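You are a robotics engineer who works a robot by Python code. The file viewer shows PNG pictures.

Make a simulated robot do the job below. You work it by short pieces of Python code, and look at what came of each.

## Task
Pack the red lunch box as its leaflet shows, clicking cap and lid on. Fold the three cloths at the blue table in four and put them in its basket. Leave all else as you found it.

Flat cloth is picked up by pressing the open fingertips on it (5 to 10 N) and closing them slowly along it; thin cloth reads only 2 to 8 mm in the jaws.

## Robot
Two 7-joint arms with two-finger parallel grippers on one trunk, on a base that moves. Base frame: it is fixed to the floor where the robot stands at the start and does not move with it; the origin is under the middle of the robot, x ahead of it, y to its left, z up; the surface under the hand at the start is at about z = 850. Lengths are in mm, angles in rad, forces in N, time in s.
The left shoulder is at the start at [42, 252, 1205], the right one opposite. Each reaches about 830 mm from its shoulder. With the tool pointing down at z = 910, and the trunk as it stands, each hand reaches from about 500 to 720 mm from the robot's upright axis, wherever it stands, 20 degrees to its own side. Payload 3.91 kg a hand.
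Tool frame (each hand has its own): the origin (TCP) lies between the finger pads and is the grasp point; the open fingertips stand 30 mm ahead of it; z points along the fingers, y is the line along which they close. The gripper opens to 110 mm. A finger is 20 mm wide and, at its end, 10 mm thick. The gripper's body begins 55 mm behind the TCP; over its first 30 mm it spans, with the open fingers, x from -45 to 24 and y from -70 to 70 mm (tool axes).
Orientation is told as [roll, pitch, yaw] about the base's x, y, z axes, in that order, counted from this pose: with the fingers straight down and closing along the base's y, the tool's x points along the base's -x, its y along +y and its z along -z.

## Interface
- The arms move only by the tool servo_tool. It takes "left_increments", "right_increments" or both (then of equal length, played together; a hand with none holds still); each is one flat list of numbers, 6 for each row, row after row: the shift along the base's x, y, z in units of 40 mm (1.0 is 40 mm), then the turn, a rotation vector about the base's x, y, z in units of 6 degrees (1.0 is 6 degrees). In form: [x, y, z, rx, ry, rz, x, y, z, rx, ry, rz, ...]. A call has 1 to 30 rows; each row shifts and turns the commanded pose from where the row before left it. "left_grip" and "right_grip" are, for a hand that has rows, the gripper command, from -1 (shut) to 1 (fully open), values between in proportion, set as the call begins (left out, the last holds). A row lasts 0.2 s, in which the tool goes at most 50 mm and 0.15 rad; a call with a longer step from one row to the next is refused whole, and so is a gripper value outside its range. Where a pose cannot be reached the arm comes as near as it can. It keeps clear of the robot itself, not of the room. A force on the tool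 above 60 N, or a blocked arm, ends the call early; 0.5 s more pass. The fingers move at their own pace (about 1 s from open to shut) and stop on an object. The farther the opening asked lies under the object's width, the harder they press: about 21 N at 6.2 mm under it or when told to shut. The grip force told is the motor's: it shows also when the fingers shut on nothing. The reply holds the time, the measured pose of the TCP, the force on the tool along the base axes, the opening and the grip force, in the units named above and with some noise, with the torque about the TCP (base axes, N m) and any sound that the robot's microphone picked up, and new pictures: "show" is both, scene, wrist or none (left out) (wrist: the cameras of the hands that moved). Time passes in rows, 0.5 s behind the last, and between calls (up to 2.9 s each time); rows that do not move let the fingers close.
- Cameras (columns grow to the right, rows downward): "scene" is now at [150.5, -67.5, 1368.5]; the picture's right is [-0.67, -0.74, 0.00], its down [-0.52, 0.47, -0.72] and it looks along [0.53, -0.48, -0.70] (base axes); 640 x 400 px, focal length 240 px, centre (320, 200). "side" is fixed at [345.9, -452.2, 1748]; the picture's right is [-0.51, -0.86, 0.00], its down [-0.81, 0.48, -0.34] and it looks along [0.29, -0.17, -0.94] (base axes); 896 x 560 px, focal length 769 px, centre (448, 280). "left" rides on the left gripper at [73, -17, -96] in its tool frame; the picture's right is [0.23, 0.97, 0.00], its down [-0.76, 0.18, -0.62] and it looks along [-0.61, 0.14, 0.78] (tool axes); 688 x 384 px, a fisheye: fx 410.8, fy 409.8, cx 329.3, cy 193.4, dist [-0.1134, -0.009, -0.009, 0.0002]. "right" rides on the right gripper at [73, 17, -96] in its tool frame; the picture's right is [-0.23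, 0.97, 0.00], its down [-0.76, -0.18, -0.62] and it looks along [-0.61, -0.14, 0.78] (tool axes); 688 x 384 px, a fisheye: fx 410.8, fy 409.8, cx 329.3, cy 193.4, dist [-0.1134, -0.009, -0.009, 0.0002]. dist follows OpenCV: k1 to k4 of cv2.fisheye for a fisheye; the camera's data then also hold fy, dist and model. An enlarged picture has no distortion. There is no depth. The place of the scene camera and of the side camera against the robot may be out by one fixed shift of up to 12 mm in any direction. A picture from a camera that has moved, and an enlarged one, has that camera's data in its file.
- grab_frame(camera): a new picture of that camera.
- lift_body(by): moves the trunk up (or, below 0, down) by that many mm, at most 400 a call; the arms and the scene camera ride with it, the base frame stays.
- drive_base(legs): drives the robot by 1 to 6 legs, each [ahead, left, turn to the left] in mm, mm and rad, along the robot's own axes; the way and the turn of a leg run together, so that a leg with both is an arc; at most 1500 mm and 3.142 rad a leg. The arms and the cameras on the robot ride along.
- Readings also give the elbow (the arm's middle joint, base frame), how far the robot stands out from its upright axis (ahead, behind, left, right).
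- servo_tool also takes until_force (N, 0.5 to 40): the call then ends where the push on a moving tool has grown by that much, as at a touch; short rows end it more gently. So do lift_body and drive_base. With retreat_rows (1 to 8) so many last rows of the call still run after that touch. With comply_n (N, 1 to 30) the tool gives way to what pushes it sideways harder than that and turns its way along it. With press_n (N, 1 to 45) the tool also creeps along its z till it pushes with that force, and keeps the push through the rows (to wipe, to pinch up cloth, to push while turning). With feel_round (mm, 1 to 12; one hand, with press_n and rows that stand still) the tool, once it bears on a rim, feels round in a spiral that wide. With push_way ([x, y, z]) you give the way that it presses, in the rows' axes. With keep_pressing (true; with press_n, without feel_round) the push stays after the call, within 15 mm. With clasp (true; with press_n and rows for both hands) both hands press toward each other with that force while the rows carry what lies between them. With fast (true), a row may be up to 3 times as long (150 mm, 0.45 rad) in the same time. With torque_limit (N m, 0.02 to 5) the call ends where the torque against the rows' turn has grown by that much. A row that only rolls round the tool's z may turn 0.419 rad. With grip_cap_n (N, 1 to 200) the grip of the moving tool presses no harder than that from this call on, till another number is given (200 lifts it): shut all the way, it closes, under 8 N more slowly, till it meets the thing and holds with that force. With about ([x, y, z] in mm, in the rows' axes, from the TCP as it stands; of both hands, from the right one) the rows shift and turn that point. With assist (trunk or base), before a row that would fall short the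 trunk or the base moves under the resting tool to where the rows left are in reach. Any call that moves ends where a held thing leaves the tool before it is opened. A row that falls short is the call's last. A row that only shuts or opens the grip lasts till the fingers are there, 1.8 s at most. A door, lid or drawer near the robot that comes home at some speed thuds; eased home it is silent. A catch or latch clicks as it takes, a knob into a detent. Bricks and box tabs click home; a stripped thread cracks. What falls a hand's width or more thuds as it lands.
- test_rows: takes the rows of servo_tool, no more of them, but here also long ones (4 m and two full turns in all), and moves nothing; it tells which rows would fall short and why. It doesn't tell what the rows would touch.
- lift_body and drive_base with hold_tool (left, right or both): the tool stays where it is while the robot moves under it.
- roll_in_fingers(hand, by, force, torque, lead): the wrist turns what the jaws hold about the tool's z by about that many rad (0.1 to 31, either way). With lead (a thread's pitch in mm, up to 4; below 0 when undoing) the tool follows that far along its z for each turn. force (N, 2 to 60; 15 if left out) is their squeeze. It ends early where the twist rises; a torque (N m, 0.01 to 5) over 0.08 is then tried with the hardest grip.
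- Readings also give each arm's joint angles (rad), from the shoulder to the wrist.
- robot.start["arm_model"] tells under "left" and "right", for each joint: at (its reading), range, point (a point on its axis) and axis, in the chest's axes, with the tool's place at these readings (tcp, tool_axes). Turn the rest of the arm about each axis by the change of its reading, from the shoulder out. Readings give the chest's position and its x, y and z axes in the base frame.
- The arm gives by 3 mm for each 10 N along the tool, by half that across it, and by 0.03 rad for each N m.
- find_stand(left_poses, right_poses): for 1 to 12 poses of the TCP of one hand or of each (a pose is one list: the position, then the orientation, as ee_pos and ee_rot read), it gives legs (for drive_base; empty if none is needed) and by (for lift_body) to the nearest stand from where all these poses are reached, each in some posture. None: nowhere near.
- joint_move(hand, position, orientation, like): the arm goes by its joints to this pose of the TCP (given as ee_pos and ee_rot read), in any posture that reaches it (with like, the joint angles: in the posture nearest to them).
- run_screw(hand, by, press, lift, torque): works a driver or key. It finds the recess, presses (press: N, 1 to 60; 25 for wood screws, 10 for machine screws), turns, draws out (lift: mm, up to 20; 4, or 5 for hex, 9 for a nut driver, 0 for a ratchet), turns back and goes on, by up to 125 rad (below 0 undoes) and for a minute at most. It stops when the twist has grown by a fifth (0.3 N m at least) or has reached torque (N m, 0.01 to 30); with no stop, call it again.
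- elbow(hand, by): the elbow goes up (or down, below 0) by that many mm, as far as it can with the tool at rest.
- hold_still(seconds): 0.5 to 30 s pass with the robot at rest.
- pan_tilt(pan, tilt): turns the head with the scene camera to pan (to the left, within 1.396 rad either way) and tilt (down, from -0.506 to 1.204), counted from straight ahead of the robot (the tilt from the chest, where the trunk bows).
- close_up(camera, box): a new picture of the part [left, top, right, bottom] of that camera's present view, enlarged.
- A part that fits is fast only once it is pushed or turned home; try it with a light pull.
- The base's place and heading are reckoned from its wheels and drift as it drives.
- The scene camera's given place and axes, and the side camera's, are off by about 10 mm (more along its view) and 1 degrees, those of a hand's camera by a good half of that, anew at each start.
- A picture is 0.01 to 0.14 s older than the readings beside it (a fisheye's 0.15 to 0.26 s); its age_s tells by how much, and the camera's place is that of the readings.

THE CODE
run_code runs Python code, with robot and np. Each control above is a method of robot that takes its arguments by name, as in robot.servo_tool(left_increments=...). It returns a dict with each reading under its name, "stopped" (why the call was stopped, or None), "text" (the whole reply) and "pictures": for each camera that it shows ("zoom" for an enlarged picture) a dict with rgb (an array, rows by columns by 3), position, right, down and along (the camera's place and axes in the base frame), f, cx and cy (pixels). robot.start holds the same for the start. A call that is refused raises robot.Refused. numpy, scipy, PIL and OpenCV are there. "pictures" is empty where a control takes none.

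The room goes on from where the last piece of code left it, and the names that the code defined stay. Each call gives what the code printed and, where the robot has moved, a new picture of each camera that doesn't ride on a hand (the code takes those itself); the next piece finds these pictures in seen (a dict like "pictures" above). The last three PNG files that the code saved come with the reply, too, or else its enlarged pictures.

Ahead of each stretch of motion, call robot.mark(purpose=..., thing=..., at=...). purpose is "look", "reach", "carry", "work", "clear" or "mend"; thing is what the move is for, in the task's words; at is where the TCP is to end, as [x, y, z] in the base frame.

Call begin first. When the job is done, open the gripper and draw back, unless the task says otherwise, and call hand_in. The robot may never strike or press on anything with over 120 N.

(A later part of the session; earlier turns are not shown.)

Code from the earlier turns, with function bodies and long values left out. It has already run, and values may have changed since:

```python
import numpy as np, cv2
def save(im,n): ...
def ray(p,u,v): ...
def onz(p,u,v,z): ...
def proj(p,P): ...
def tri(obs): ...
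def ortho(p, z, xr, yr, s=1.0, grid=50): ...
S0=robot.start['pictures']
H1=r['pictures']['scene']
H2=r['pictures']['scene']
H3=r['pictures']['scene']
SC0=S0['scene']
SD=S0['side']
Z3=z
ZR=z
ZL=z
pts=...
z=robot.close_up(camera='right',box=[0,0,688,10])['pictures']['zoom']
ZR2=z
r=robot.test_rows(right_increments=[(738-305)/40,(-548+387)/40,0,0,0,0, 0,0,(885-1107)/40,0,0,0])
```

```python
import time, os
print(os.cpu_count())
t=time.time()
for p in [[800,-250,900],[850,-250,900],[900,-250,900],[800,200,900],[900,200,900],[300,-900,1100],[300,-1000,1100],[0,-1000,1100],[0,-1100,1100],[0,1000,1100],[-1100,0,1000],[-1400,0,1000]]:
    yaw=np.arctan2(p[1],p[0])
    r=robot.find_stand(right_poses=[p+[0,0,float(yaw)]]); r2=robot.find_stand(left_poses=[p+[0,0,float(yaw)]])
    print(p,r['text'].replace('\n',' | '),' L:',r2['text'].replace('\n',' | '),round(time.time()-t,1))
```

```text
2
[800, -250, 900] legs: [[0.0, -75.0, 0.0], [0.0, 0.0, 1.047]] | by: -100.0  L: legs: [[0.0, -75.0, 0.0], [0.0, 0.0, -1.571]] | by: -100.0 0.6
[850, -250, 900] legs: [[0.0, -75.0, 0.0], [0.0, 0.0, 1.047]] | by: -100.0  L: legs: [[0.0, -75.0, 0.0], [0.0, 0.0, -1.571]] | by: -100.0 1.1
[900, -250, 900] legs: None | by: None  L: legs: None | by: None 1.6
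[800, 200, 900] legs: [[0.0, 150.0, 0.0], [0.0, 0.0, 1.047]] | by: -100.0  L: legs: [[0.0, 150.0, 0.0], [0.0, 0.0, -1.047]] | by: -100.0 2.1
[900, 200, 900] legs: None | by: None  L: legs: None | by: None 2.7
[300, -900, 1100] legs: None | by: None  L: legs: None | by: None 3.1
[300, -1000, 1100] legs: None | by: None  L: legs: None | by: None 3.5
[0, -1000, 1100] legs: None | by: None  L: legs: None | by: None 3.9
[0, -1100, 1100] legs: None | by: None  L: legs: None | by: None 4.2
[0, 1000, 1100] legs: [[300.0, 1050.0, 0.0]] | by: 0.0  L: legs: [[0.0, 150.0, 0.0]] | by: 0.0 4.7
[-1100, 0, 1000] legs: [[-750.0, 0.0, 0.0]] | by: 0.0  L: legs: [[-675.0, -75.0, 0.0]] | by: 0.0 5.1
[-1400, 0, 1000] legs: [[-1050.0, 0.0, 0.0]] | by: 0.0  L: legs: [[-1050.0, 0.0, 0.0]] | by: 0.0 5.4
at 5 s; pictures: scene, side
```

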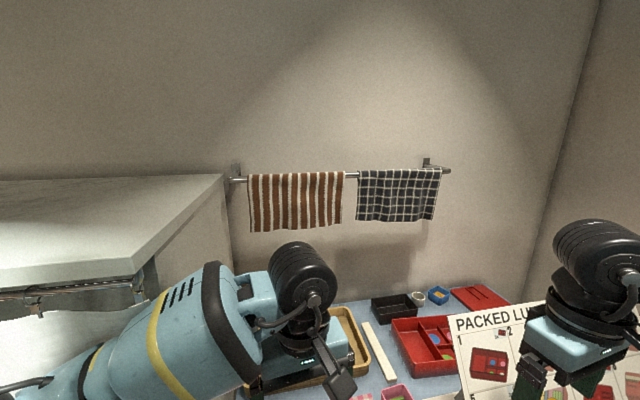

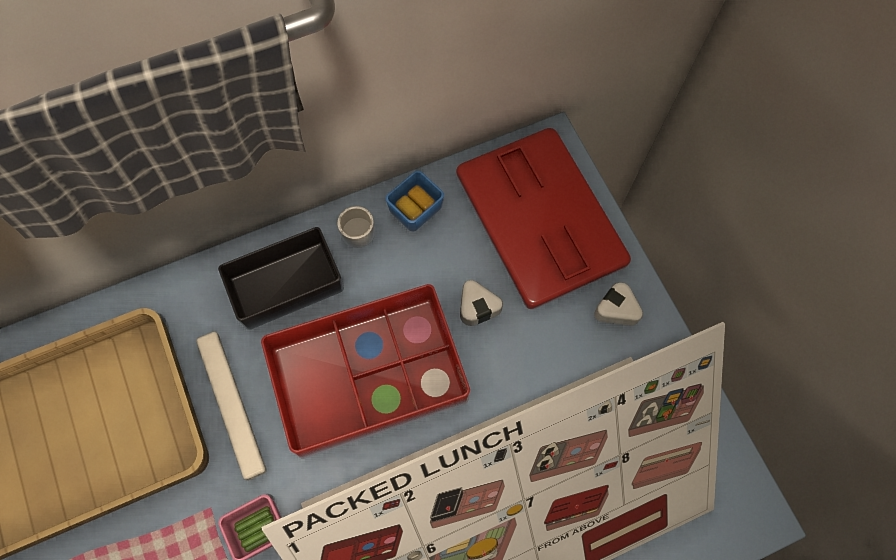

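```python
from scipy.spatial.transform import Rotation as Rot
AM=robot.start['arm_model']
R0=np.diag([-1.,1,-1])
def Rof(rpy): return Rot.from_euler('xyz',rpy).as_matrix()@R0
def rpyof(R): return Rot.from_matrix(R@R0.T).as_euler('xyz')
def rod(a,t):
    K=np.array([[0,-a[2],a[1]],[a[2],0,-a[0]],[-a[1],a[0],0]]);return np.eye(3)+np.sin(t)*K+(1-np.cos(t))*K@K
ARM={}
for h in AM:
    m=AM[h]; ax=np.array(m['axis']); ax/=np.linalg.norm(ax,axis=1)[:,None]
    T=np.array(m['tool_axes']).T; U,_,V=np.linalg.svd(T); T=U@V
    ARM[h]=dict(at=np.array(m['at']),pt=np.array(m['point']),ax=ax,tcp=np.array(m['tcp']),T=T,rng=np.array(m['range']))
def fk(h,q,ch):
    m=ARM[h]; R=ch[1].copy(); t=ch[0].copy(); pts=[];axs=[]
    for i in range(7):
        p=m['pt'][i];a=m['ax'][i]
        pts.append(R@p+t);axs.append(R@a)
        Ri=rod(a,q[i]-m['at'][i]); t=t+R@(p-Ri@p); R=R@Ri
    return R@m['tcp']+t,R@m['T'],np.array(pts),np.array(axs)
def chest(r): 
    A=np.array(r['chest axes']).T; U,_,V=np.linalg.svd(A); return (np.array(r['chest position'],float),U@V)
CH0=chest(robot.start)
for h in('left','right'):
    p,R,pts,axs=fk(h,robot.start[h+'_joint angles'],CH0); print(h,p.round(1),rpyof(R).round(3)); print(pts.round(0))
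    p,R,pts,axs=fk(h,np.zeros(7),(np.zeros(3),np.eye(3))); print('zero',p.round(1),R.round(2));print(np.hstack([pts.round(0),axs.round(2)]))
print('Lknee',tri([(ZL,687-385,687-520),(ZR2,687-195,687-605)]))
print('Rknee',tri([(ZL,687-512,687-560),(ZR2,687-268,687-575)]))
print('fridge handle', [onz(ZR2,687-372,687-567,z).round() for z in (300,500,700)],[onz(ZR2,687-385,687-668,z).round() for z in (500,700,800,900)])
print('fridge top', [onz(ZR2,687-415,687-628,z).round() for z in (600,700,800,900)])
```

```text
left [ 422.4  -84.2 1068.4] [-0.004  0.    -0.003]
[[  42.  182. 1205.]
 [  42.  252. 1205.]
 [ 140.  247. 1190.]
 [ 370.  206. 1165.]
 [ 407.  114. 1191.]
 [ 422.  -84. 1258.]
 [ 422.  -84. 1203.]]
zero [  19.8  252.  -830.1] [[-1. -0. -0.]
 [-0.  1. -0.]
 [ 0. -0. -1.]]
[[  20.  182.    0.    0.   -1.    0.]
 [  20.  252.    0.    1.    0.   -0.]
 [  20.  252. -100.    0.   -0.    1.]
 [  50.  252. -333.    0.   -1.    0.]
 [  20.  252. -431.    0.    0.    1.]
 [  20.  252. -640.    0.   -1.    0.]
 [  20.  252. -695.    0.    0.    1.]]
right [ 305.2 -387.1 1107.5] [-0.    -0.001 -0.001]
[[  42. -182. 1205.]
 [  42. -252. 1205.]
 [  44. -351. 1210.]
 [  76. -583. 1230.]
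 [ 163. -535. 1257.]
 [ 305. -387. 1297.]
 [ 305. -387. 1243.]]
zero [  19.9 -251.9 -830. ] [[-1. -0.  0.]
 [-0.  1.  0.]
 [-0.  0. -1.]]
[[  20. -182.    0.    0.   -1.    0.]
 [  20. -252.    0.   -1.    0.    0.]
 [  20. -252. -100.   -0.    0.   -1.]
 [  50. -252. -333.   -0.   -1.   -0.]
 [  20. -252. -431.    0.    0.   -1.]
 [  20. -252. -640.    0.   -1.   -0.]
 [  20. -252. -695.    0.    0.   -1.]]
Lknee (array([ 28.1, 135.6, 335.7]), array([1.4, 1.4]))
Rknee (array([  61. , -106.9,  415.4]), array([8.9, 8.9]))
fridge handle [array([ -39., -407.,  300.]), array([  21., -399.,  500.]), array([  81., -391.,  700.])] [array([-109., -382.,  500.]), array([ -12., -378.,  700.]), array([  37., -377.,  800.]), array([  85., -375.,  900.])]
fridge top [array([ -38., -453.,  600.]), array([   7., -439.,  700.]), array([  52., -426.,  800.]), array([  96., -412.,  900.])]
at 5 s; pictures: none, as the robot has not moved
```

```python
def spheres(h,q,ch,w=110):
    p,R,pts,axs=fk(h,q,ch); S=[]
    sh,el,wr=pts[1],pts[3],pts[5]
    S.append((*sh,62))
    for t in (0.25,0.45,0.65,0.85): S.append((*(sh+(el-sh)*t),48))
    for s in(-20,20): S.append((*(el+s*axs[3]),50))
    f0=pts[4]; d=(wr-f0)/np.linalg.norm(wr-f0)
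    for t,r in ((-30,42),(0,44),(35,50),(70,56),(100,58),(150,44)): S.append((*(f0+d*t),r))
    for s in(-20,20): S.append((*(wr+s*axs[5]),46))
    def tl(x,y,z,r): S.append((*(p+R@np.array([x,y,z])),r))
    tl(0,0,-135,42)
    for y in(-42,0,42): tl(-10,y,-82,36)
    tl(80,17 if h=='right' else -17,-104,28)
    return np.array(S)
def draw_s(p,S,col=(0,255,0),im=None):
    im=np.ascontiguousarray(p['rgb'].copy()) if im is None else im
    for s in S:
        c=s[:3]; v=c-p['position']; D=np.linalg.norm(v); v/=D
        if D<s[3]: continue
        a=np.cross(v,[0,0,1.]);a/=np.linalg.norm(a);b=np.cross(v,a);th=np.linspace(0,2*np.pi,40)
        rr=s[3]*np.sqrt(1-(s[3]/D)**2); cc=c-v*s[3]**2/D
        P=cc+rr*(np.outer(np.cos(th),a)+np.outer(np.sin(th),b))
        if ((P-p['position'])@p['along']).min()<5: continue
        cv2.polylines(im,[np.clip(proj(p,P),-3000,3000).astype(np.int32)],True,col,1)
    return im
SS=np.vstack([spheres(h,robot.start[h+'_joint angles'],CH0) for h in('left','right')])
up=lambda im,k=1.5: cv2.resize(im,None,fx=k,fy=k,interpolation=cv2.INTER_CUBIC)
save(up(draw_s(SC0,SS)),'a.png');save(up(draw_s(H1,SS)),'b.png');save(up(draw_s(H2,SS)),'c.png')
```

```text
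at 5 s; pictures: a.png, b.png, c.png
```

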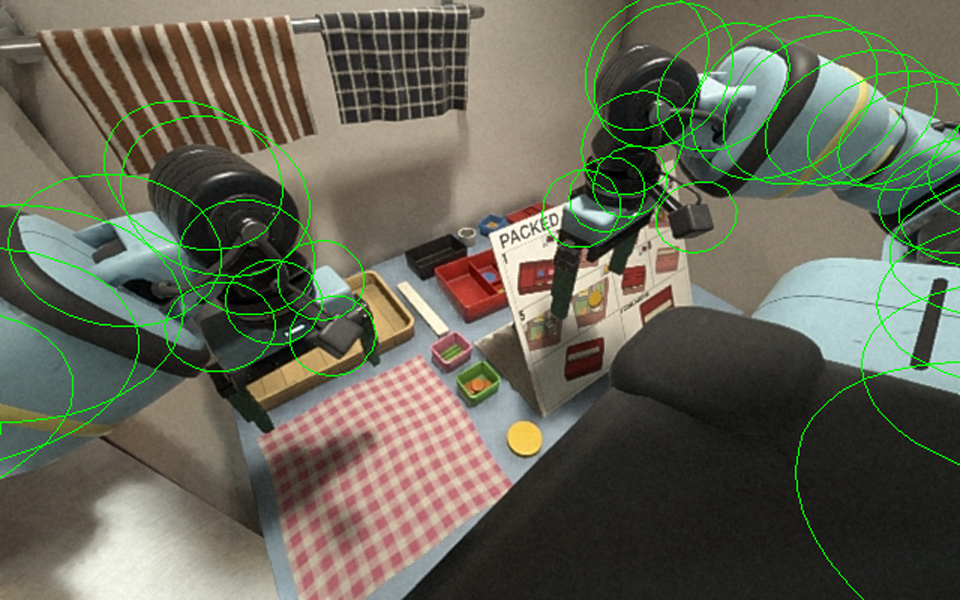

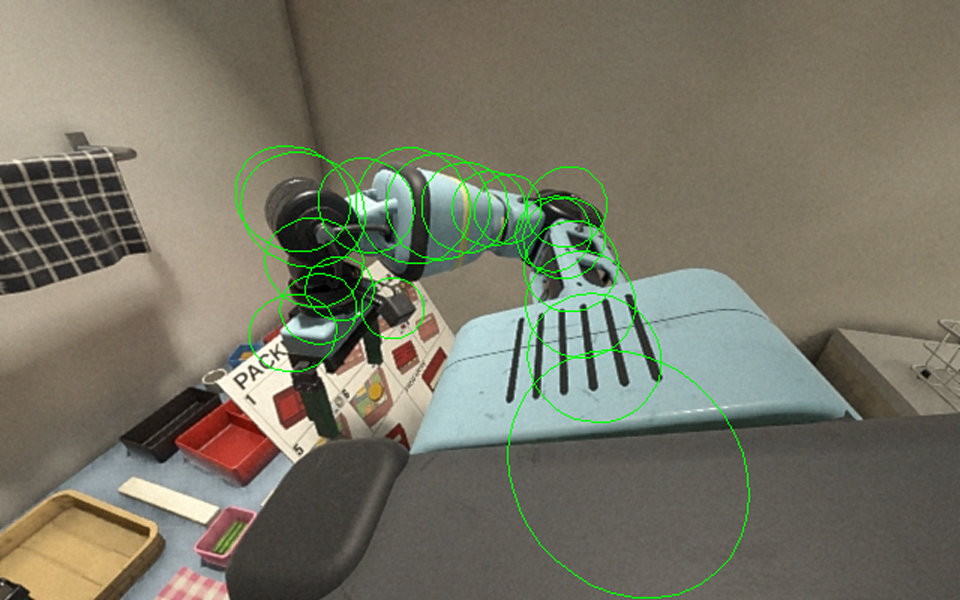

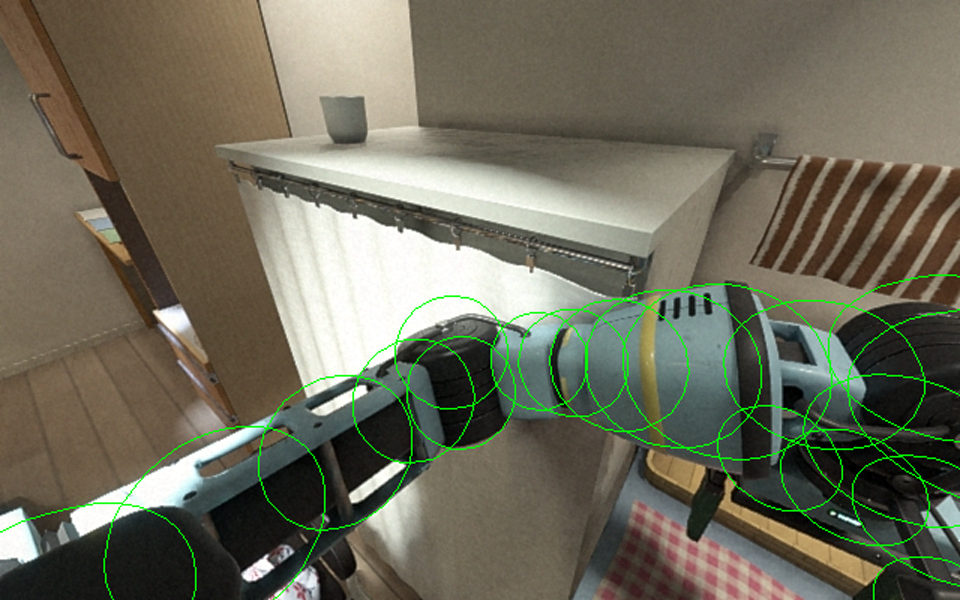

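```python
def zoom(cam,box,n=None):
    z=robot.close_up(camera=cam,box=[int(round(b)) for b in box])['pictures']['zoom']
    if n: save(z['rgb'],n)
    return z
ZB=zoom('side',[225,280,505,455],'a.png')
ZLID=zoom('side',[400,120,704,310],'b.png')
ZT=zoom('side',[210,165,466,325],'c.png')
for z in(ZB,ZLID,ZT):print(z['f'],z['cx'],z['cy'],z['along'])
```

```text
2461.7 713.6 0.0 [ 0.2909 -0.1711 -0.9413]
2267.4 141.5 471.6 [ 0.2909 -0.1711 -0.9413]
2692.5 833.0 402.5 [ 0.2909 -0.1711 -0.9413]
at 5 s; pictures: a.png, b.png, c.png
```

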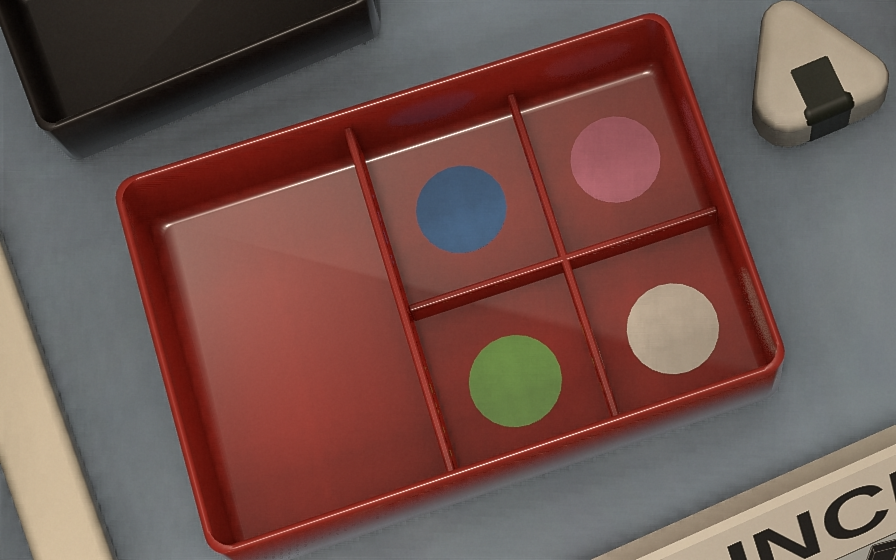

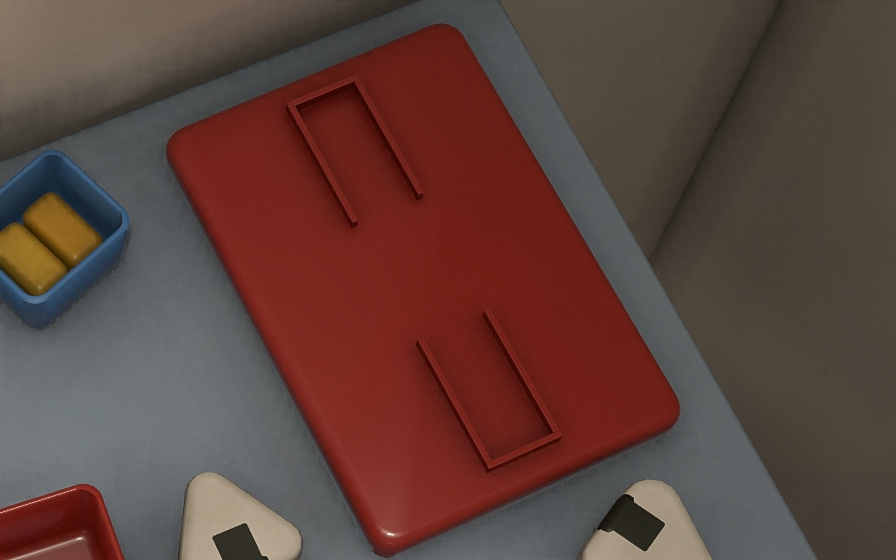

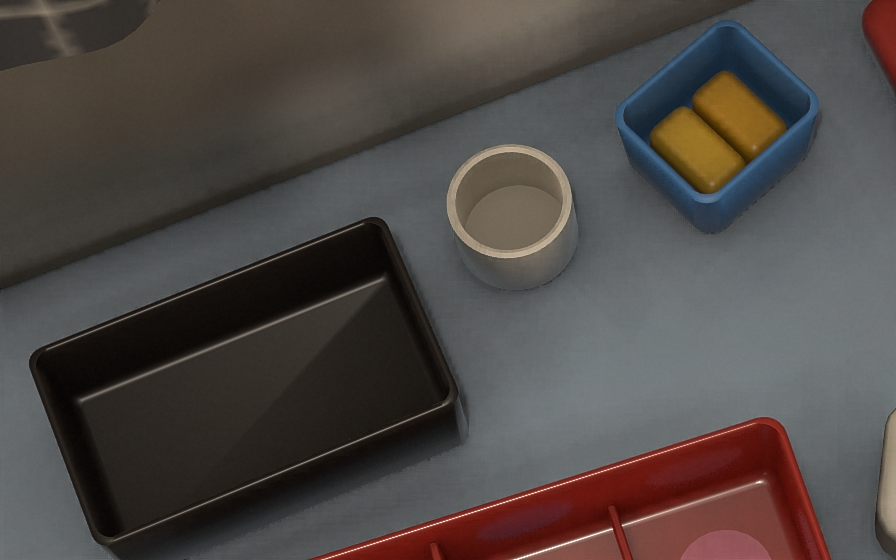

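```python
Y1=zoom('scene',[358,276,465,343],'a.png')
Y2=zoom('scene',[425,270,532,337],'b.png')
Y3=zoom('scene',[355,310,499,400],'c.png')
```

```text
at 5 s; pictures: a.png, b.png, c.png
```

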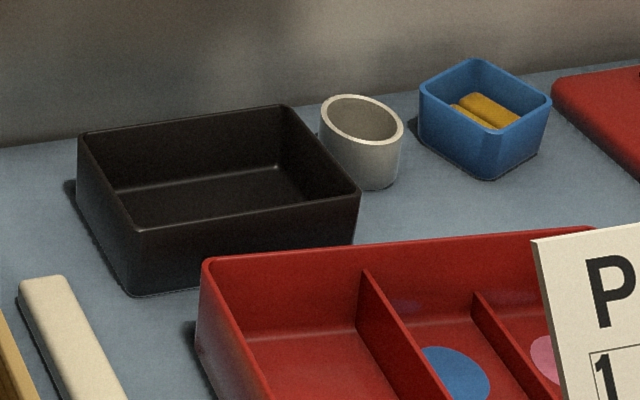

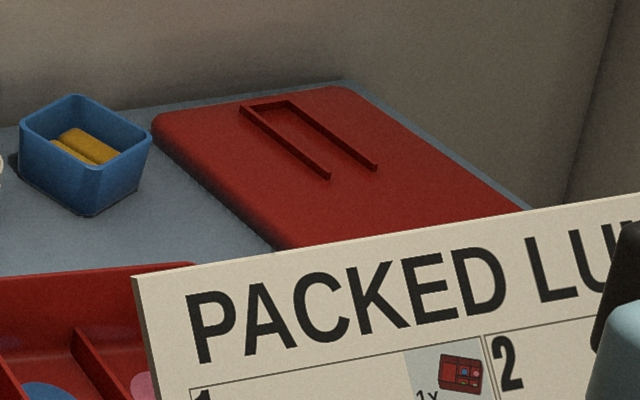

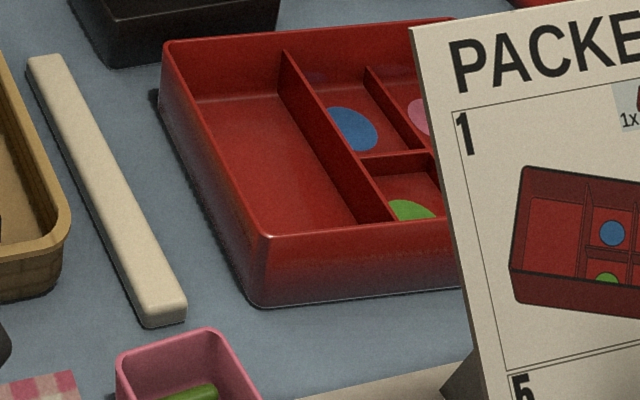

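```python
from scipy.optimize import least_squares
ZS=zoom('side',[180,320,404,460]); ZS2=zoom('side',[170,440,362,560],'a.png'); save(ZS['rgb'],'b.png')
def adj(p,d):
    # d: shift (camera axes), turn (camera axes, rad)
    q=dict(p); C=np.array([p['right'],p['down'],p['along']]).T
    q['position']=np.array(p['position'])+C@d[:3]; C2=C@Rot.from_rotvec(d[3:]).as_matrix()
    q['right'],q['down'],q['along']=C2.T; return q
F={'bfar':[(Y1,473,59),(ZT,727,23)],'bleft':[(Y1,421,88),(ZT,617,117)],'bright':[(Y1,551,102),(ZT,817,98)],'bnear':[(Y1,495,137),(ZT,708,202)],
'pot':[(Y1,362,120),(ZT,510,201)],'potbot':[(Y1,358,166),(ZT,518,238)],'tFL':[(Y1,80,133),(ZT,32,355)],'tFR':[(Y1,286,105),(ZT,380,219)],'tNR':[(Y1,360,192),(ZT,456,402)],'tNL':[(Y1,139,228),(ZT,101,541)],
'div1':[(Y1,365,270),(ZB,349,130)],'div2':[(Y1,476,293),(ZB,512,97)],'bluedot':[(Y3,352,129),(ZB,461.5,209)],
'rib1':[(Y2,329,175),(ZLID,354,222)],'rib2':[(Y2,375,165),(ZLID,420,194)],'rib3':[(Y2,241,105),(ZLID,288,103)],'rib4':[(Y2,291,100),(ZLID,357,77)],
'tabBR':[(Y2,345,81),(SD,566,113)],'boxFL':[(Y3,167,42),(ZB,123,184)],'boxNL':[(Y3,264,236),(ZB,218,548)],'div3':[(Y3,358,158),(ZB,411,308)],
'leafTL':[(Y2,132,276),(SD,262,524)],'darkBR':[(Z3,566,240),(SD,304,151)]}
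def cam_of(p): return 'side' if abs(p['position'][2]-1748)<1 else 'scene'
def res(x,show=False):
    D={'side':x[:6],'scene':x[6:]}; out=[]; P={}
    for k,o in F.items():
        oo=[(adj(p,D[cam_of(p)]),u,v) for p,u,v in o]
        A=np.zeros((3,3));b=np.zeros(3)
        for p,u,v in oo:
            d=ray(p,u,v);M=np.eye(3)-np.outer(d,d);A+=M;b+=M@p['position']
        X=np.linalg.solve(A,b);P[k]=X
        e=np.concatenate([np.cross(X-p['position'],ray(p,u,v)) for p,u,v in oo]); out+=list(e/0.7)
        if show: print(k,X.round(1),np.linalg.norm(e).round(1))
    out+=[(P['tabBR'][2]-850)/3,(P['bluedot'][2]-853)/2]
    for g in(['bfar','bleft','bright','bnear'],['tFL','tFR','tNR','tNL'],['rib1','rib2','rib3','rib4'],['boxFL','boxNL'],['div2','div3']):
        zz=np.array([P[k][2] for k in g]); out+=list((zz-zz.mean())/1.0)
    out+=list(x[:3]/7)+list(x[3:6]/0.012)+list(x[6:9]/7)+list(x[9:]/0.012)
    return np.array(out)
sol=least_squares(res,np.zeros(12),x_scale=np.array([1,1,1,.002,.002,.002]*2),loss='soft_l1');print(sol.x.round(3));res(sol.x,True);DS=sol.x[:6];DH=sol.x[6:]
```

```text
[ 5.410e-01 -5.404e+00  8.157e+00 -3.000e-03  1.300e-02 -7.000e-03
 -1.934e+00  7.316e+00 -5.320e+00  1.400e-02  1.500e-02 -5.000e-03]
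bfar [ 753.1 -661.6  883. ] 1.1
bleft [ 738.8 -609.8  884.9] 0.2
bright [ 710.4 -675.5  882. ] 1.3
bnear [ 695.6 -622.2  881.6] 0.2
pot [ 731.3 -562.9  879.7] 0.0
potbot [ 729.4 -562.4  850.6] 0.7
tFL [ 756.1 -396.2  891.7] 0.2
tFR [ 743.  -519.7  890.8] 0.4
tNR [ 670.5 -510.8  893.1] 1.3
tNL [ 684.9 -388.6  892.1] 0.7
div1 [ 631.5 -481.9  887.5] 0.6
div2 [ 619.  -540.6  868.3] 0.8
bluedot [ 593.2 -505.4  855. ] 0.9
rib1 [ 664.8 -759.6  871.2] 0.4
rib2 [ 661.5 -790.3  872.9] 0.1
rib3 [ 727.1 -764.6  872.2] 0.1
rib4 [ 722.1 -797.5  872.6] 1.1
tabBR [ 748.3 -885.1  847.7] 3.3
boxFL [ 649.5 -403.7  899.6] 0.2
boxNL [ 520.3 -375.8  897.6] 0.8
div3 [ 561.2 -472.7  878.7] 5.0
leafTL [ 440.4 -349.7 1106.5] 0.3
darkBR [ 677.5 -519.4 1179.3] 0.1
at 5 s; pictures: a.png, b.png
```

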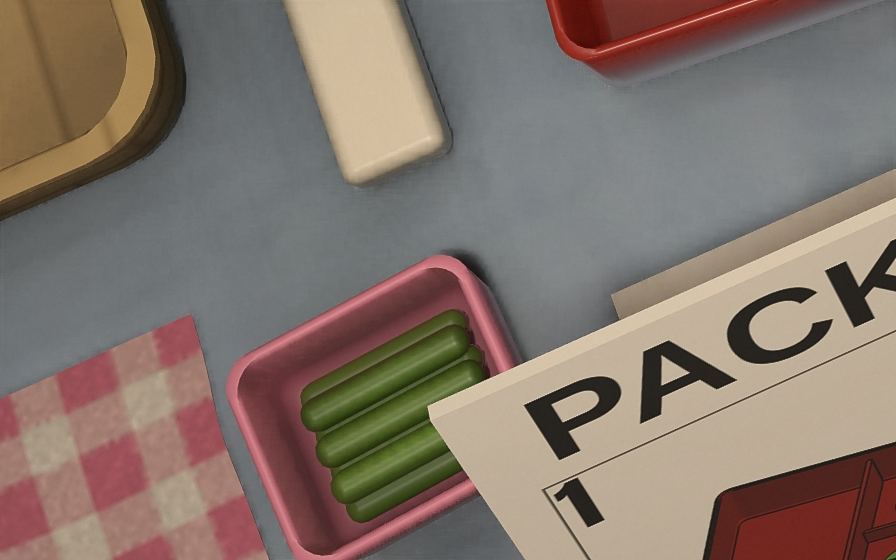

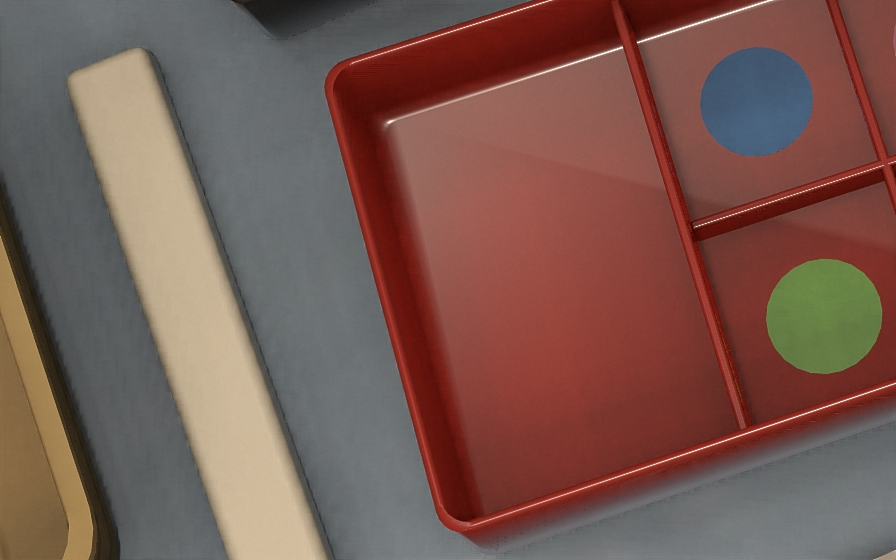

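```python
save(ortho(adj(ZB,DS),898,(470,670),(-600,-350),4,grid=20),'a.png')
save(ortho(adj(ZT,DS),891,(650,780),(-700,-370),3.5,grid=20),'b.png')
ZL2=zoom('side',[430,120,766,330])
save(ortho(adj(ZL2,DS),869,(440,770),(-880,-590),3,grid=20),'c.png')
```

```text
at 5 s; pictures: a.png, b.png, c.png
```

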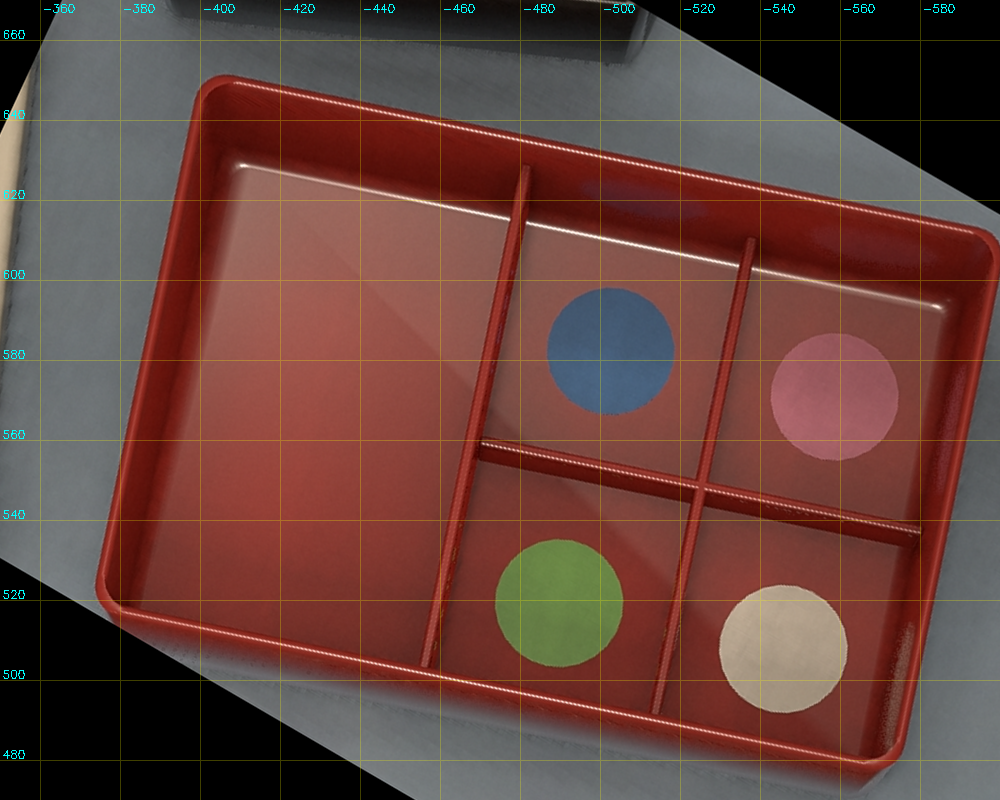

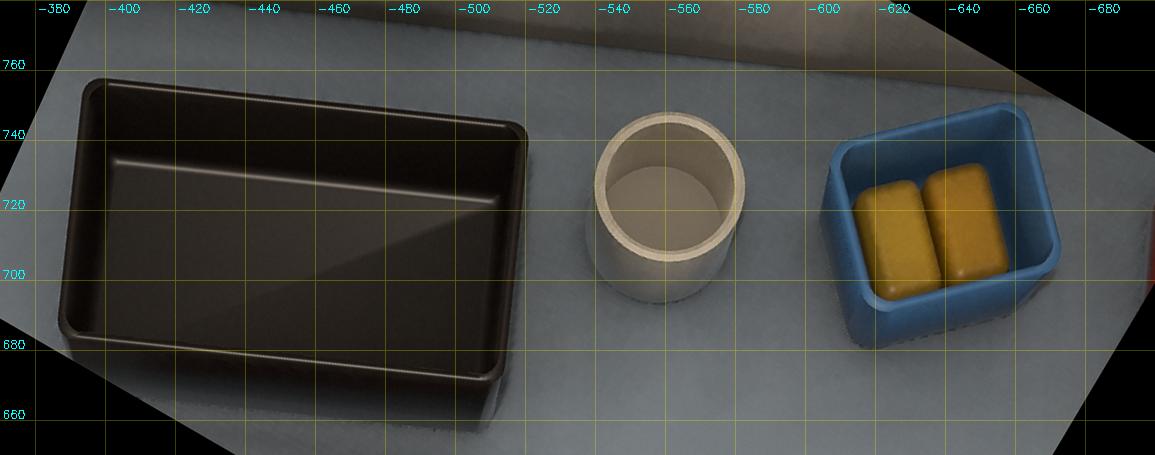

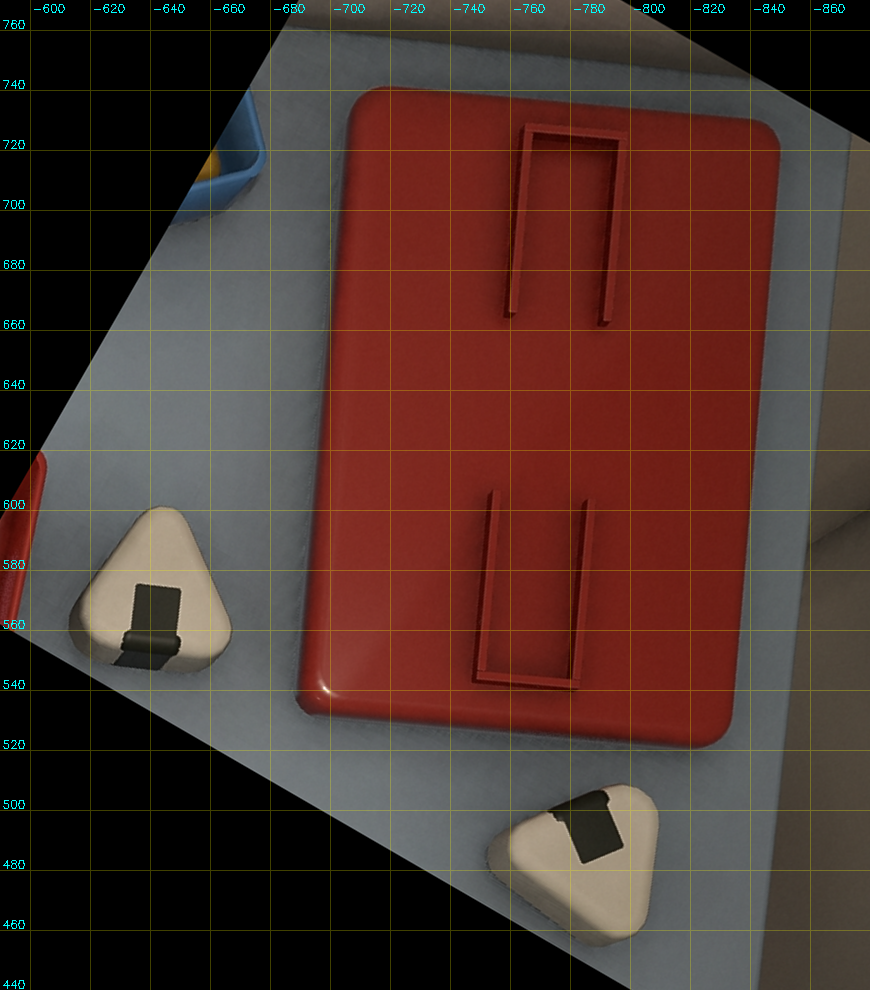

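```python
aS=lambda p:adj(p,DS); aH=lambda p:adj(p,DH)
print('TR',onz(aS(SD),725,322,1106).round(),'BR',onz(aS(SD),714,511,850).round())
print('BL',onz(aH(SC0),362,278,850).round(),onz(ZR,687-271,687-358,850).round())
print('strut',onz(aS(ZS2),611,296,850).round(),onz(aS(SD),631,358,850).round(),onz(aH(SC0),318,231,850).round())
print('tab FR',onz(aS(SD),805,538,850).round(), 'FL',onz(ZL,687-332,687-400,850).round())
print('rail end',tri([(aH(Z3),612,110),(aS(SD),326,12)]),tri([(aH(Z3),590,101),(aS(SD),281,15)]))
print('brown',tri([(aH(H2),533,104),(aH(Z3),74,120),(aH(SC0),27,20)]),tri([(aH(H2),501,177),(aH(Z3),80,272)]))
print('cab',tri([(aH(H2),435,153),(aH(H3),131,256)]),tri([(aH(H2),490,100),(aH(H3),222,174)]),tri([(aH(H2),432,173),(aH(H3),137,274)]))
print('cab body',[onz(ZL,687-442,687-210,z).round() for z in(850,800,700)],[onz(ZL,687-520,687-75,z).round() for z in(850,)])
for uv in[(385,520),(345,590),(300,660),(280,687)]:
    d=ray(ZL,687-uv[0],687-uv[1]);print('Lthigh',[(ZL['position']+d*(y-ZL['position'][1])/d[1]).round() for y in(100,125,150)])
for uv in[(195,605),(160,650),(135,687)]:
    d=ray(ZR2,687-uv[0],687-uv[1]);print('Lthigh2',[(ZR2['position']+d*(y-ZR2['position'][1])/d[1]).round() for y in(100,125,150)])
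for uv in[(268,575),(250,630),(232,687)]:
    d=ray(ZR2,687-uv[0],687-uv[1]);print('Rthigh2',[(ZR2['position']+d*(y-ZR2['position'][1])/d[1]).round() for y in(-100,-125,-150)])
print('chair',[onz(ZL,687-310,687-300,z).round() for z in(450,)],[onz(ZL,687-170,687-450,z).round() for z in(450,)],onz(ZL,687-343,687-415,0).round(),onz(ZL,687-358,687-262,0).round())
z=zoom('scene',[440,230,640,400],'a.png')
```

```text
TR [ 389. -767. 1106.] BR [ 234. -747.  850.]
BL [ 282. -327.  850.] [ 288. -331.  850.]
strut [ 474. -353.  850.] [ 425. -768.  850.] [ 455. -344.  850.]
tab FR [ 160. -818.  850.] FL [271.  71. 850.]
rail end (array([ 689.2, -565.3, 1311.1]), array([0.3, 0.3])) (array([ 692.1, -536.5, 1321.7]), array([1.1, 1.1]))
brown (array([ 754.9,  -38.4, 1315.8]), array([6. , 2.9, 5.1])) (array([ 734.7,  -35.2, 1182.5]), array([1.8, 1.8]))
cab (array([ 425.2,   74.5, 1304.6]), array([2.3, 2.3])) (array([ 844.6,   22.9, 1308.6]), array([4.8, 4.8])) (array([ 425.1,   72.7, 1284.1]), array([1., 1.]))
cab body [array([451.,  60., 850.]), array([467.,  86., 800.]), array([499., 137., 700.])] [array([742.,  43., 850.])]
Lthigh [array([ 76., 100., 463.]), array([ 42., 125., 376.]), array([  8., 150., 288.])]
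Lthigh [array([ 42., 100., 528.]), array([  4., 125., 449.]), array([-35., 150., 369.])]
Lthigh [array([ 25., 100., 589.]), array([-15., 125., 518.]), array([-56., 150., 446.])]
Lthigh [array([ 24., 100., 615.]), array([-16., 125., 547.]), array([-57., 150., 478.])]
Lthigh2 [array([ 43., 100., 395.]), array([ 33., 125., 352.]), array([ 23., 150., 309.])]
Lthigh2 [array([ 23., 100., 494.]), array([ 12., 125., 457.]), array([  1., 150., 419.])]
Lthigh2 [array([  6., 100., 540.]), array([ -6., 125., 505.]), array([-18., 150., 470.])]
Rthigh2 [array([  51., -100.,  407.]), array([  68., -125.,  481.]), array([  84., -150.,  555.])]
Rthigh2 [array([   7., -100.,  513.]), array([  28., -125.,  577.]), array([  49., -150.,  640.])]
Rthigh2 [array([ -22., -100.,  578.]), array([   1., -125.,  636.]), array([  25., -150.,  694.])]
chair [array([303., 464., 450.])] [array([ 50., 528., 450.])] [ 37. 477.   0.] [434. 729.   0.]
at 5 s; pictures: a.png
```

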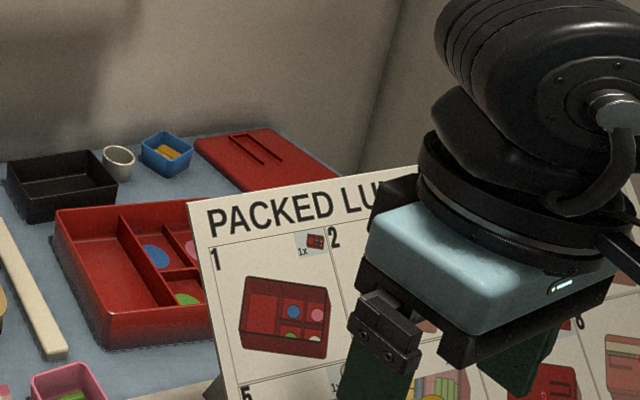

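```python
print('table back',onz(aS(SD),0,328,850).round(),onz(aS(SD),566,113,850).round())
def spheres(h,q,ch,w=40):
    p,R,pts,axs=fk(h,q,ch); S=[]
    sh,el,wr=pts[1],pts[3],pts[5]
    S.append((*sh,62))
    for t in (0.25,0.45,0.65,0.85): S.append((*(sh+(el-sh)*t),48))
    for s in(-18,18): S.append((*(el+s*axs[3]),46))
    f0=pts[4]; d=(wr-f0)/np.linalg.norm(wr-f0)
    for t,r in ((-35,38),(0,38),(35,48),(70,56),(100,60),(155,36)): S.append((*(f0+d*t),r))
    e1=axs[5];e2=np.cross(d,e1)
    for a in np.arange(8)*np.pi/4: S.append((*(f0+d*112+44*(np.cos(a)*e1+np.sin(a)*e2)),20))
    for s in(-18,18): S.append((*(wr+s*axs[5]),38))
    def tl(x,y,z,r): S.append((*(p+R@np.array([x,y,z])),r))
    tl(0,0,-135,42)
    for y in(-46,0,46):
        for x in(-22,2): tl(x,y,-80,26)
    tl(80,17 if h=='right' else -17,-104,26)
    for s in(-1,1):
        tl(0,s*(w/2+10),-35,15);tl(0,s*(w/2+7),-5,12)
    return np.array(S)
def d_quad(P,o,a,b):
    la,lb=np.linalg.norm(a),np.linalg.norm(b);a=a/la;b=b-a*(a@b);lb=np.linalg.norm(b);b=b/lb
    D=P-o; C=o+np.outer(np.clip(D@a,0,la),a)+np.outer(np.clip(D@b,0,lb),b); return np.linalg.norm(P-C,axis=1)
def d_box(P,c,half,yaw):
    cs,sn=np.cos(yaw),np.sin(yaw);D=P-c;L=np.stack([cs*D[:,0]+sn*D[:,1],-sn*D[:,0]+cs*D[:,1],D[:,2]],1)
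    Q=np.abs(L)-half; return np.linalg.norm(np.maximum(Q,0),axis=1)+np.minimum(Q.max(1),0)
def d_seg(P,a,b):
    a=np.array(a,float);b=np.array(b,float);t=np.clip((P-a)@(b-a)/((b-a)@(b-a)),0,1);return np.linalg.norm(P-a-np.outer(t,b-a),axis=1)
A_=lambda *a:np.array(a,float)
TY=np.radians(-6.2); EX=A_(np.cos(TY),np.sin(TY),0); EY=A_(-np.sin(TY),np.cos(TY),0); EZ=A_(0,0,1)
WOFF=np.zeros(3)   # told frame minus measured world
CLOTHS={'dark':True,'brown':True}
def obst(P):
    P=P-WOFF; o={}
    o['leaf']=np.minimum(d_quad(P,A_(440,-346,1107),A_(-51,-423,0),A_(-154,18,-257)),d_quad(P,A_(474,-350,850),A_(-50,-420,0),A_(-80,9,180)))-2
    o['wall']=-((P-A_(752,-885,0))@EX)
    o['cab']=np.minimum(d_box(P,A_(430,70,650)+EX*210+EY*400,A_(210,400,655),TY),1e4)
    o['rail']=np.minimum(d_seg(P,(758,10,1300),(692,-560,1300)),d_seg(P,(692,-560,1300),(790,-572,1300)))-10
    o['table']=d_box(P,A_(160,-818,425)+EX*296+EY*448,A_(296,448,425),TY)
    o['fridge']=d_box(P,A_(60,-385,450)-EX*260-EY*300,A_(260,300,450),TY)
    o['rwall']=(P-A_(748,-1010,0))@EY
    if CLOTHS['dark']: o['dark']=d_quad(P,A_(712,-300,1300),A_(-26,-230,0),A_(0,0,-125))+10
    if CLOTHS['brown']: o['brown']=d_quad(P,A_(742,-35,1300),A_(-27,-240,0),A_(0,0,-125))+10
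    return o
def selfd(h,S,ch):
    L=(S[:,:3]-ch[0])@ch[1]
    d=np.minimum(d_box(L,A_(0,0,-140),A_(100,150,190),0)-25,np.linalg.norm(L-A_(30,0,210),axis=1)-110)-S[:,3]
    return d[2:].min()
def clear(h,q,ch,w=40,detail=False):
    S=spheres(h,q,ch,w); o=obst(S[:,:3]); r={k:(v-S[:,3]) for k,v in o.items()}
    r['table']=r['table'][:-4]
    r={k:v.min() for k,v in r.items()}; r['self']=selfd(h,S,ch)
    if detail: return {k:int(round(v)) for k,v in r.items() if v<80}
    return min(r.values())
def swivel(pts):
    sh,el,wr=pts[1],pts[3],pts[5]; n=(wr-sh)/np.linalg.norm(wr-sh); u=EZ-n*n[2];u/=np.linalg.norm(u);v=np.cross(n,u) # v: to the right, looking along the arm
    e=el-sh; return np.arctan2(e@v,e@u)
def jac(h,q,ch):
    p,R,pts,axs=fk(h,q,ch); return np.vstack([np.cross(axs,p-pts).T/300,axs.T]),p,R,pts
def ik(h,q0,ch,p,R,sw=None,it=40):
    q=np.array(q0,float); rg=ARM[h]['rng']
    for i in range(it):
        J,pp,RR,pts=jac(h,q,ch); e=np.concatenate([(p-pp)/300,Rot.from_matrix(R@RR.T).as_rotvec()])
        if sw is not None:
            s0=swivel(pts); es=(sw-s0+np.pi)%(2*np.pi)-np.pi; g=np.zeros(7)
            for j in range(4):
                dq=q.copy();dq[j]+=1e-4; g[j]=((swivel(fk(h,dq,ch)[2])-s0+np.pi)%(2*np.pi)-np.pi)/1e-4
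            J=np.vstack([J,g*0.5]);e=np.append(e,es*0.5)
        if np.abs(e).max()<3e-4: return q,True
        dq=J.T@np.linalg.solve(J@J.T+1e-4*np.eye(len(e)),e); m=np.abs(dq).max()
        q=np.clip(q+dq*min(1,0.4/m),rg[:,0],rg[:,1])
    return q,False
# closed form: elbow from swivel, then joints
def ik_cf(h,ch,p,R,sw):
    sg=1 if h=='left' else -1
    sh=A_(20,252*sg,0); Rc=ch[1].T@R; w=ch[1].T@(p-190*R[:,2]-ch[0]); up=ch[1].T@EZ
    D=np.linalg.norm(w-sh); L1=np.hypot(333,30);L2=np.hypot(307,30)
    if D>L1+L2-0.5 or D<210: return []
    q4=np.pi-np.arccos((L1**2+L2**2-D*D)/(2*L1*L2))-np.arctan2(30,333)*-1-np.arctan2(30,307)*-1
    q4=np.pi-np.arccos((L1**2+L2**2-D*D)/(2*L1*L2))+np.arctan2(30,333)+np.arctan2(30,307)
    n=(w-sh)/D;u=up-n*(n@up);u/=np.linalg.norm(u);v=np.cross(n,u);m=np.cos(sw)*u+np.sin(sw)*v
    Y=A_(0,-1,0); e0=A_(30,0,-333); w0=e0+rod(Y,q4)@A_(-30,0,-307); n0=w0/np.linalg.norm(w0); m0=e0-n0*(n0@e0);m0/=np.linalg.norm(m0)
    Ru=np.array([n,m,np.cross(n,m)]).T@np.array([n0,m0,np.cross(n0,m0)])
    a,b,c=Rot.from_matrix(Ru).as_euler('YXZ'); out=[]; rg=ARM[h]['rng']
    Rw=(Ru@rod(Y,q4)).T@Rc@R0.T
    d,e,f=Rot.from_matrix(Rw).as_euler('ZYZ')
    wrap=lambda x:(x+np.pi)%(2*np.pi)-np.pi
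    for (a1,b1,c1) in((a,b,c),(a+np.pi,np.pi-b,c+np.pi)):
        for (d1,e1,f1) in((d,e,f),(d+np.pi,-e,f+np.pi)):
            q=wrap(A_(-a1,sg*b1,sg*c1,q4,sg*d1,-e1,sg*f1))
            if (q>rg[:,0]).all() and (q<rg[:,1]).all(): out.append(q)
    return out
for h in('left','right'):
    q=np.array(robot.start[h+'_joint angles']);p,R,pts,_=fk(h,q,CH0);sw=swivel(pts)
    print(h,np.degrees(sw),q,[x.round(3) for x in ik_cf(h,CH0,p,R,sw)],clear(h,q,CH0,110,True))
```

```text
table back [ 835. -135.  850.] [ 745. -885.  850.]
left -110.67915244074841 [ 1.749 -0.054 -1.234  1.496 -1.756  1.895 -1.651] [array([ 1.749, -0.055, -1.234,  1.496,  1.386, -1.895,  1.491]), array([ 1.749, -0.055, -1.234,  1.496, -1.756,  1.895, -1.65 ])] {'cab': -27, 'self': 31}
right 96.15397175262616 [-0.019  1.623  0.667  2.325 -1.314  1.766 -2.335] [array([-0.039,  1.624,  0.687,  2.325,  1.828, -1.766,  0.808]), array([-0.039,  1.624,  0.687,  2.325, -1.314,  1.766, -2.334])] {}
at 5 s; pictures: none, as the robot has not moved
```

```python
_ob=obst
def obst(P):
    o=_ob(P);P=P-WOFF
    o['cab']=np.minimum(d_box(P,A_(450,64,650)+EX*200+EY*400,A_(200,400,655),TY),d_box(P,A_(425,72,1285)+EX*210+EY*400,A_(210,400,22),TY))
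    o['wall']=-((P-A_(748,-885,0))@EX)
    return o
rad=np.radians
def RT(yaw,lean=0,side=0):
    # yaw in deg; lean: wrist goes toward the camera's side (tool +x); side: wrist goes toward tool +y
    return Rot.from_euler('z',yaw,degrees=True).as_matrix()@Rot.from_euler('y',-lean,degrees=True).as_matrix()@Rot.from_euler('x',-side,degrees=True).as_matrix()@R0
def stand(bx,by,th,cx=21,cz=1211,pit=0.329):
    Rz=rod(EZ,rad(th)); return (A_(bx,by,0)+Rz@A_(cx,0,cz),Rz@rod(A_(0,1,0),pit))
def jm(h,q): rg=ARM[h]['rng']; return min((q-rg[:,0]).min(),(rg[:,1]-q).min())
def best(h,ch,p,R,w=40,sws=range(-60,181,10),flip=False,allr=False):
    out=[]
    for sw in sws:
        s=rad(sw if h=='right' else -sw)
        for q in ik_cf(h,ch,np.array(p,float),R,s):
            if (q[5]<0)!=flip or jm(h,q)<0.08: continue
            out.append((clear(h,q,ch,w),sw,q))
    if allr: return out
    return max(out,key=lambda t:t[0]) if out else (-99,None,None)
TG={'trayP':([677,-450,912],RT(-96)),'trayQ':([571,-465,915],RT(-11)),
'oni1':([576,-642,885],RT(-95)),'oni2':([482,-788,885],RT(-30)),'oniQ':([545,-422,890],RT(-101)),
'blueP':([718,-616,900],RT(11,15)),'blueQ':([568,-500,903],RT(79,15)),
'pinkP':([490,-265,900],RT(0)),'pinkQ':([555,-555,903],RT(79)),
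'greenP':([375,-285,900],RT(-90)),'greenQ':([524,-515,903],RT(-11)),
'potP':([731,-563,895],RT(-6,15)),'potQ':([517,-546,898],RT(-101,0)),'cap':([285,-280,882],RT(-90)),
'lidP':([595,-769,897],RT(-5)),'lidQ':([573,-448,932],RT(-101))}
t=time.time()
print(' '*26,' '.join('%6s'%k for k in TG))
for tr in[(21,1211,.329),(10,1262,.15)]:
  for bx,by,th in[(100,-150,0),(160,-150,0),(160,-150,15),(160,-110,30),(100,-110,30),(100,-150,15),(160,-150,-15),(200,-150,0)]:
    ch=stand(bx,by,th,*tr); print('%26s'%str((bx,by,th,tr[1])),' '.join('%6d'%best('right',ch,*v,sws=range(-45,136,15))[0] for v in TG.values()))
print(time.time()-t)
```

```text
trayP  trayQ   oni1   oni2   oniQ  blueP  blueQ  pinkP  pinkQ greenP greenQ   potP   potQ    cap   lidP   lidQ
      (100, -150, 0, 1211)     45     52     53     21     20     18     45     13     48      3     18     25     29    -99     65     62
      (160, -150, 0, 1211)     38     65     73     22     45     14     57     30     58    -99     27     25     37    -99    100     74
     (160, -150, 15, 1211)     29     69     88     22     49     18     81     35     79    -99     27     25     40    -99    100     88
     (160, -110, 30, 1211)     39     69     88     21     49     18     80    -99     79    -99     27     24     40    -99     94     89
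     (100, -110, 30, 1211)     35     69     88     21     49     18     82    -99     79    -99     27     25     40    -99     97     94
     (100, -150, 15, 1211)     35     69     84     21     49     18     77     16     79    -99     27     25     40    -99    100     86
    (160, -150, -15, 1211)     45     41     33     21     27     18     18     22     19      3      0     25     10    -99     58     61
      (200, -150, 0, 1211)     29     69     81     22     49      0     66     41     64    -99     27     25     40    -99    100     83
      (100, -150, 0, 1262)     45     45     63     20     22     18     49     17     53     -8     23     25     33    -99     64     54
      (160, -150, 0, 1262)     37     69     77     22     37     17     62     19     63    -99     27     25     40    -99     99     80
     (160, -150, 15, 1262)     26     69     88     22     49     18     82     36     79    -99     27     25     40    -99    100     86
     (160, -110, 30, 1262)     35     69     88     21     49     18     82    -99     79    -99     27     25     40    -99    100     83
     (100, -110, 30, 1262)     43     69     88     21     49     18     82     40     79    -99     27     25     40    -99    100     89
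     (100, -150, 15, 1262)     39     69     87     22     49     18     74     19     78    -99     27     25     40    -99    100     89
    (160, -150, -15, 1262)     45     43     31     18     20     18     23     16     23      3      4     25     -4    -99     57     65
      (200, -150, 0, 1262)     28     69     86     22     45      2     72     31     70    -99     27     25     40    -99    100     87
2.246595621109009
at 5 s; pictures: none, as the robot has not moved
```

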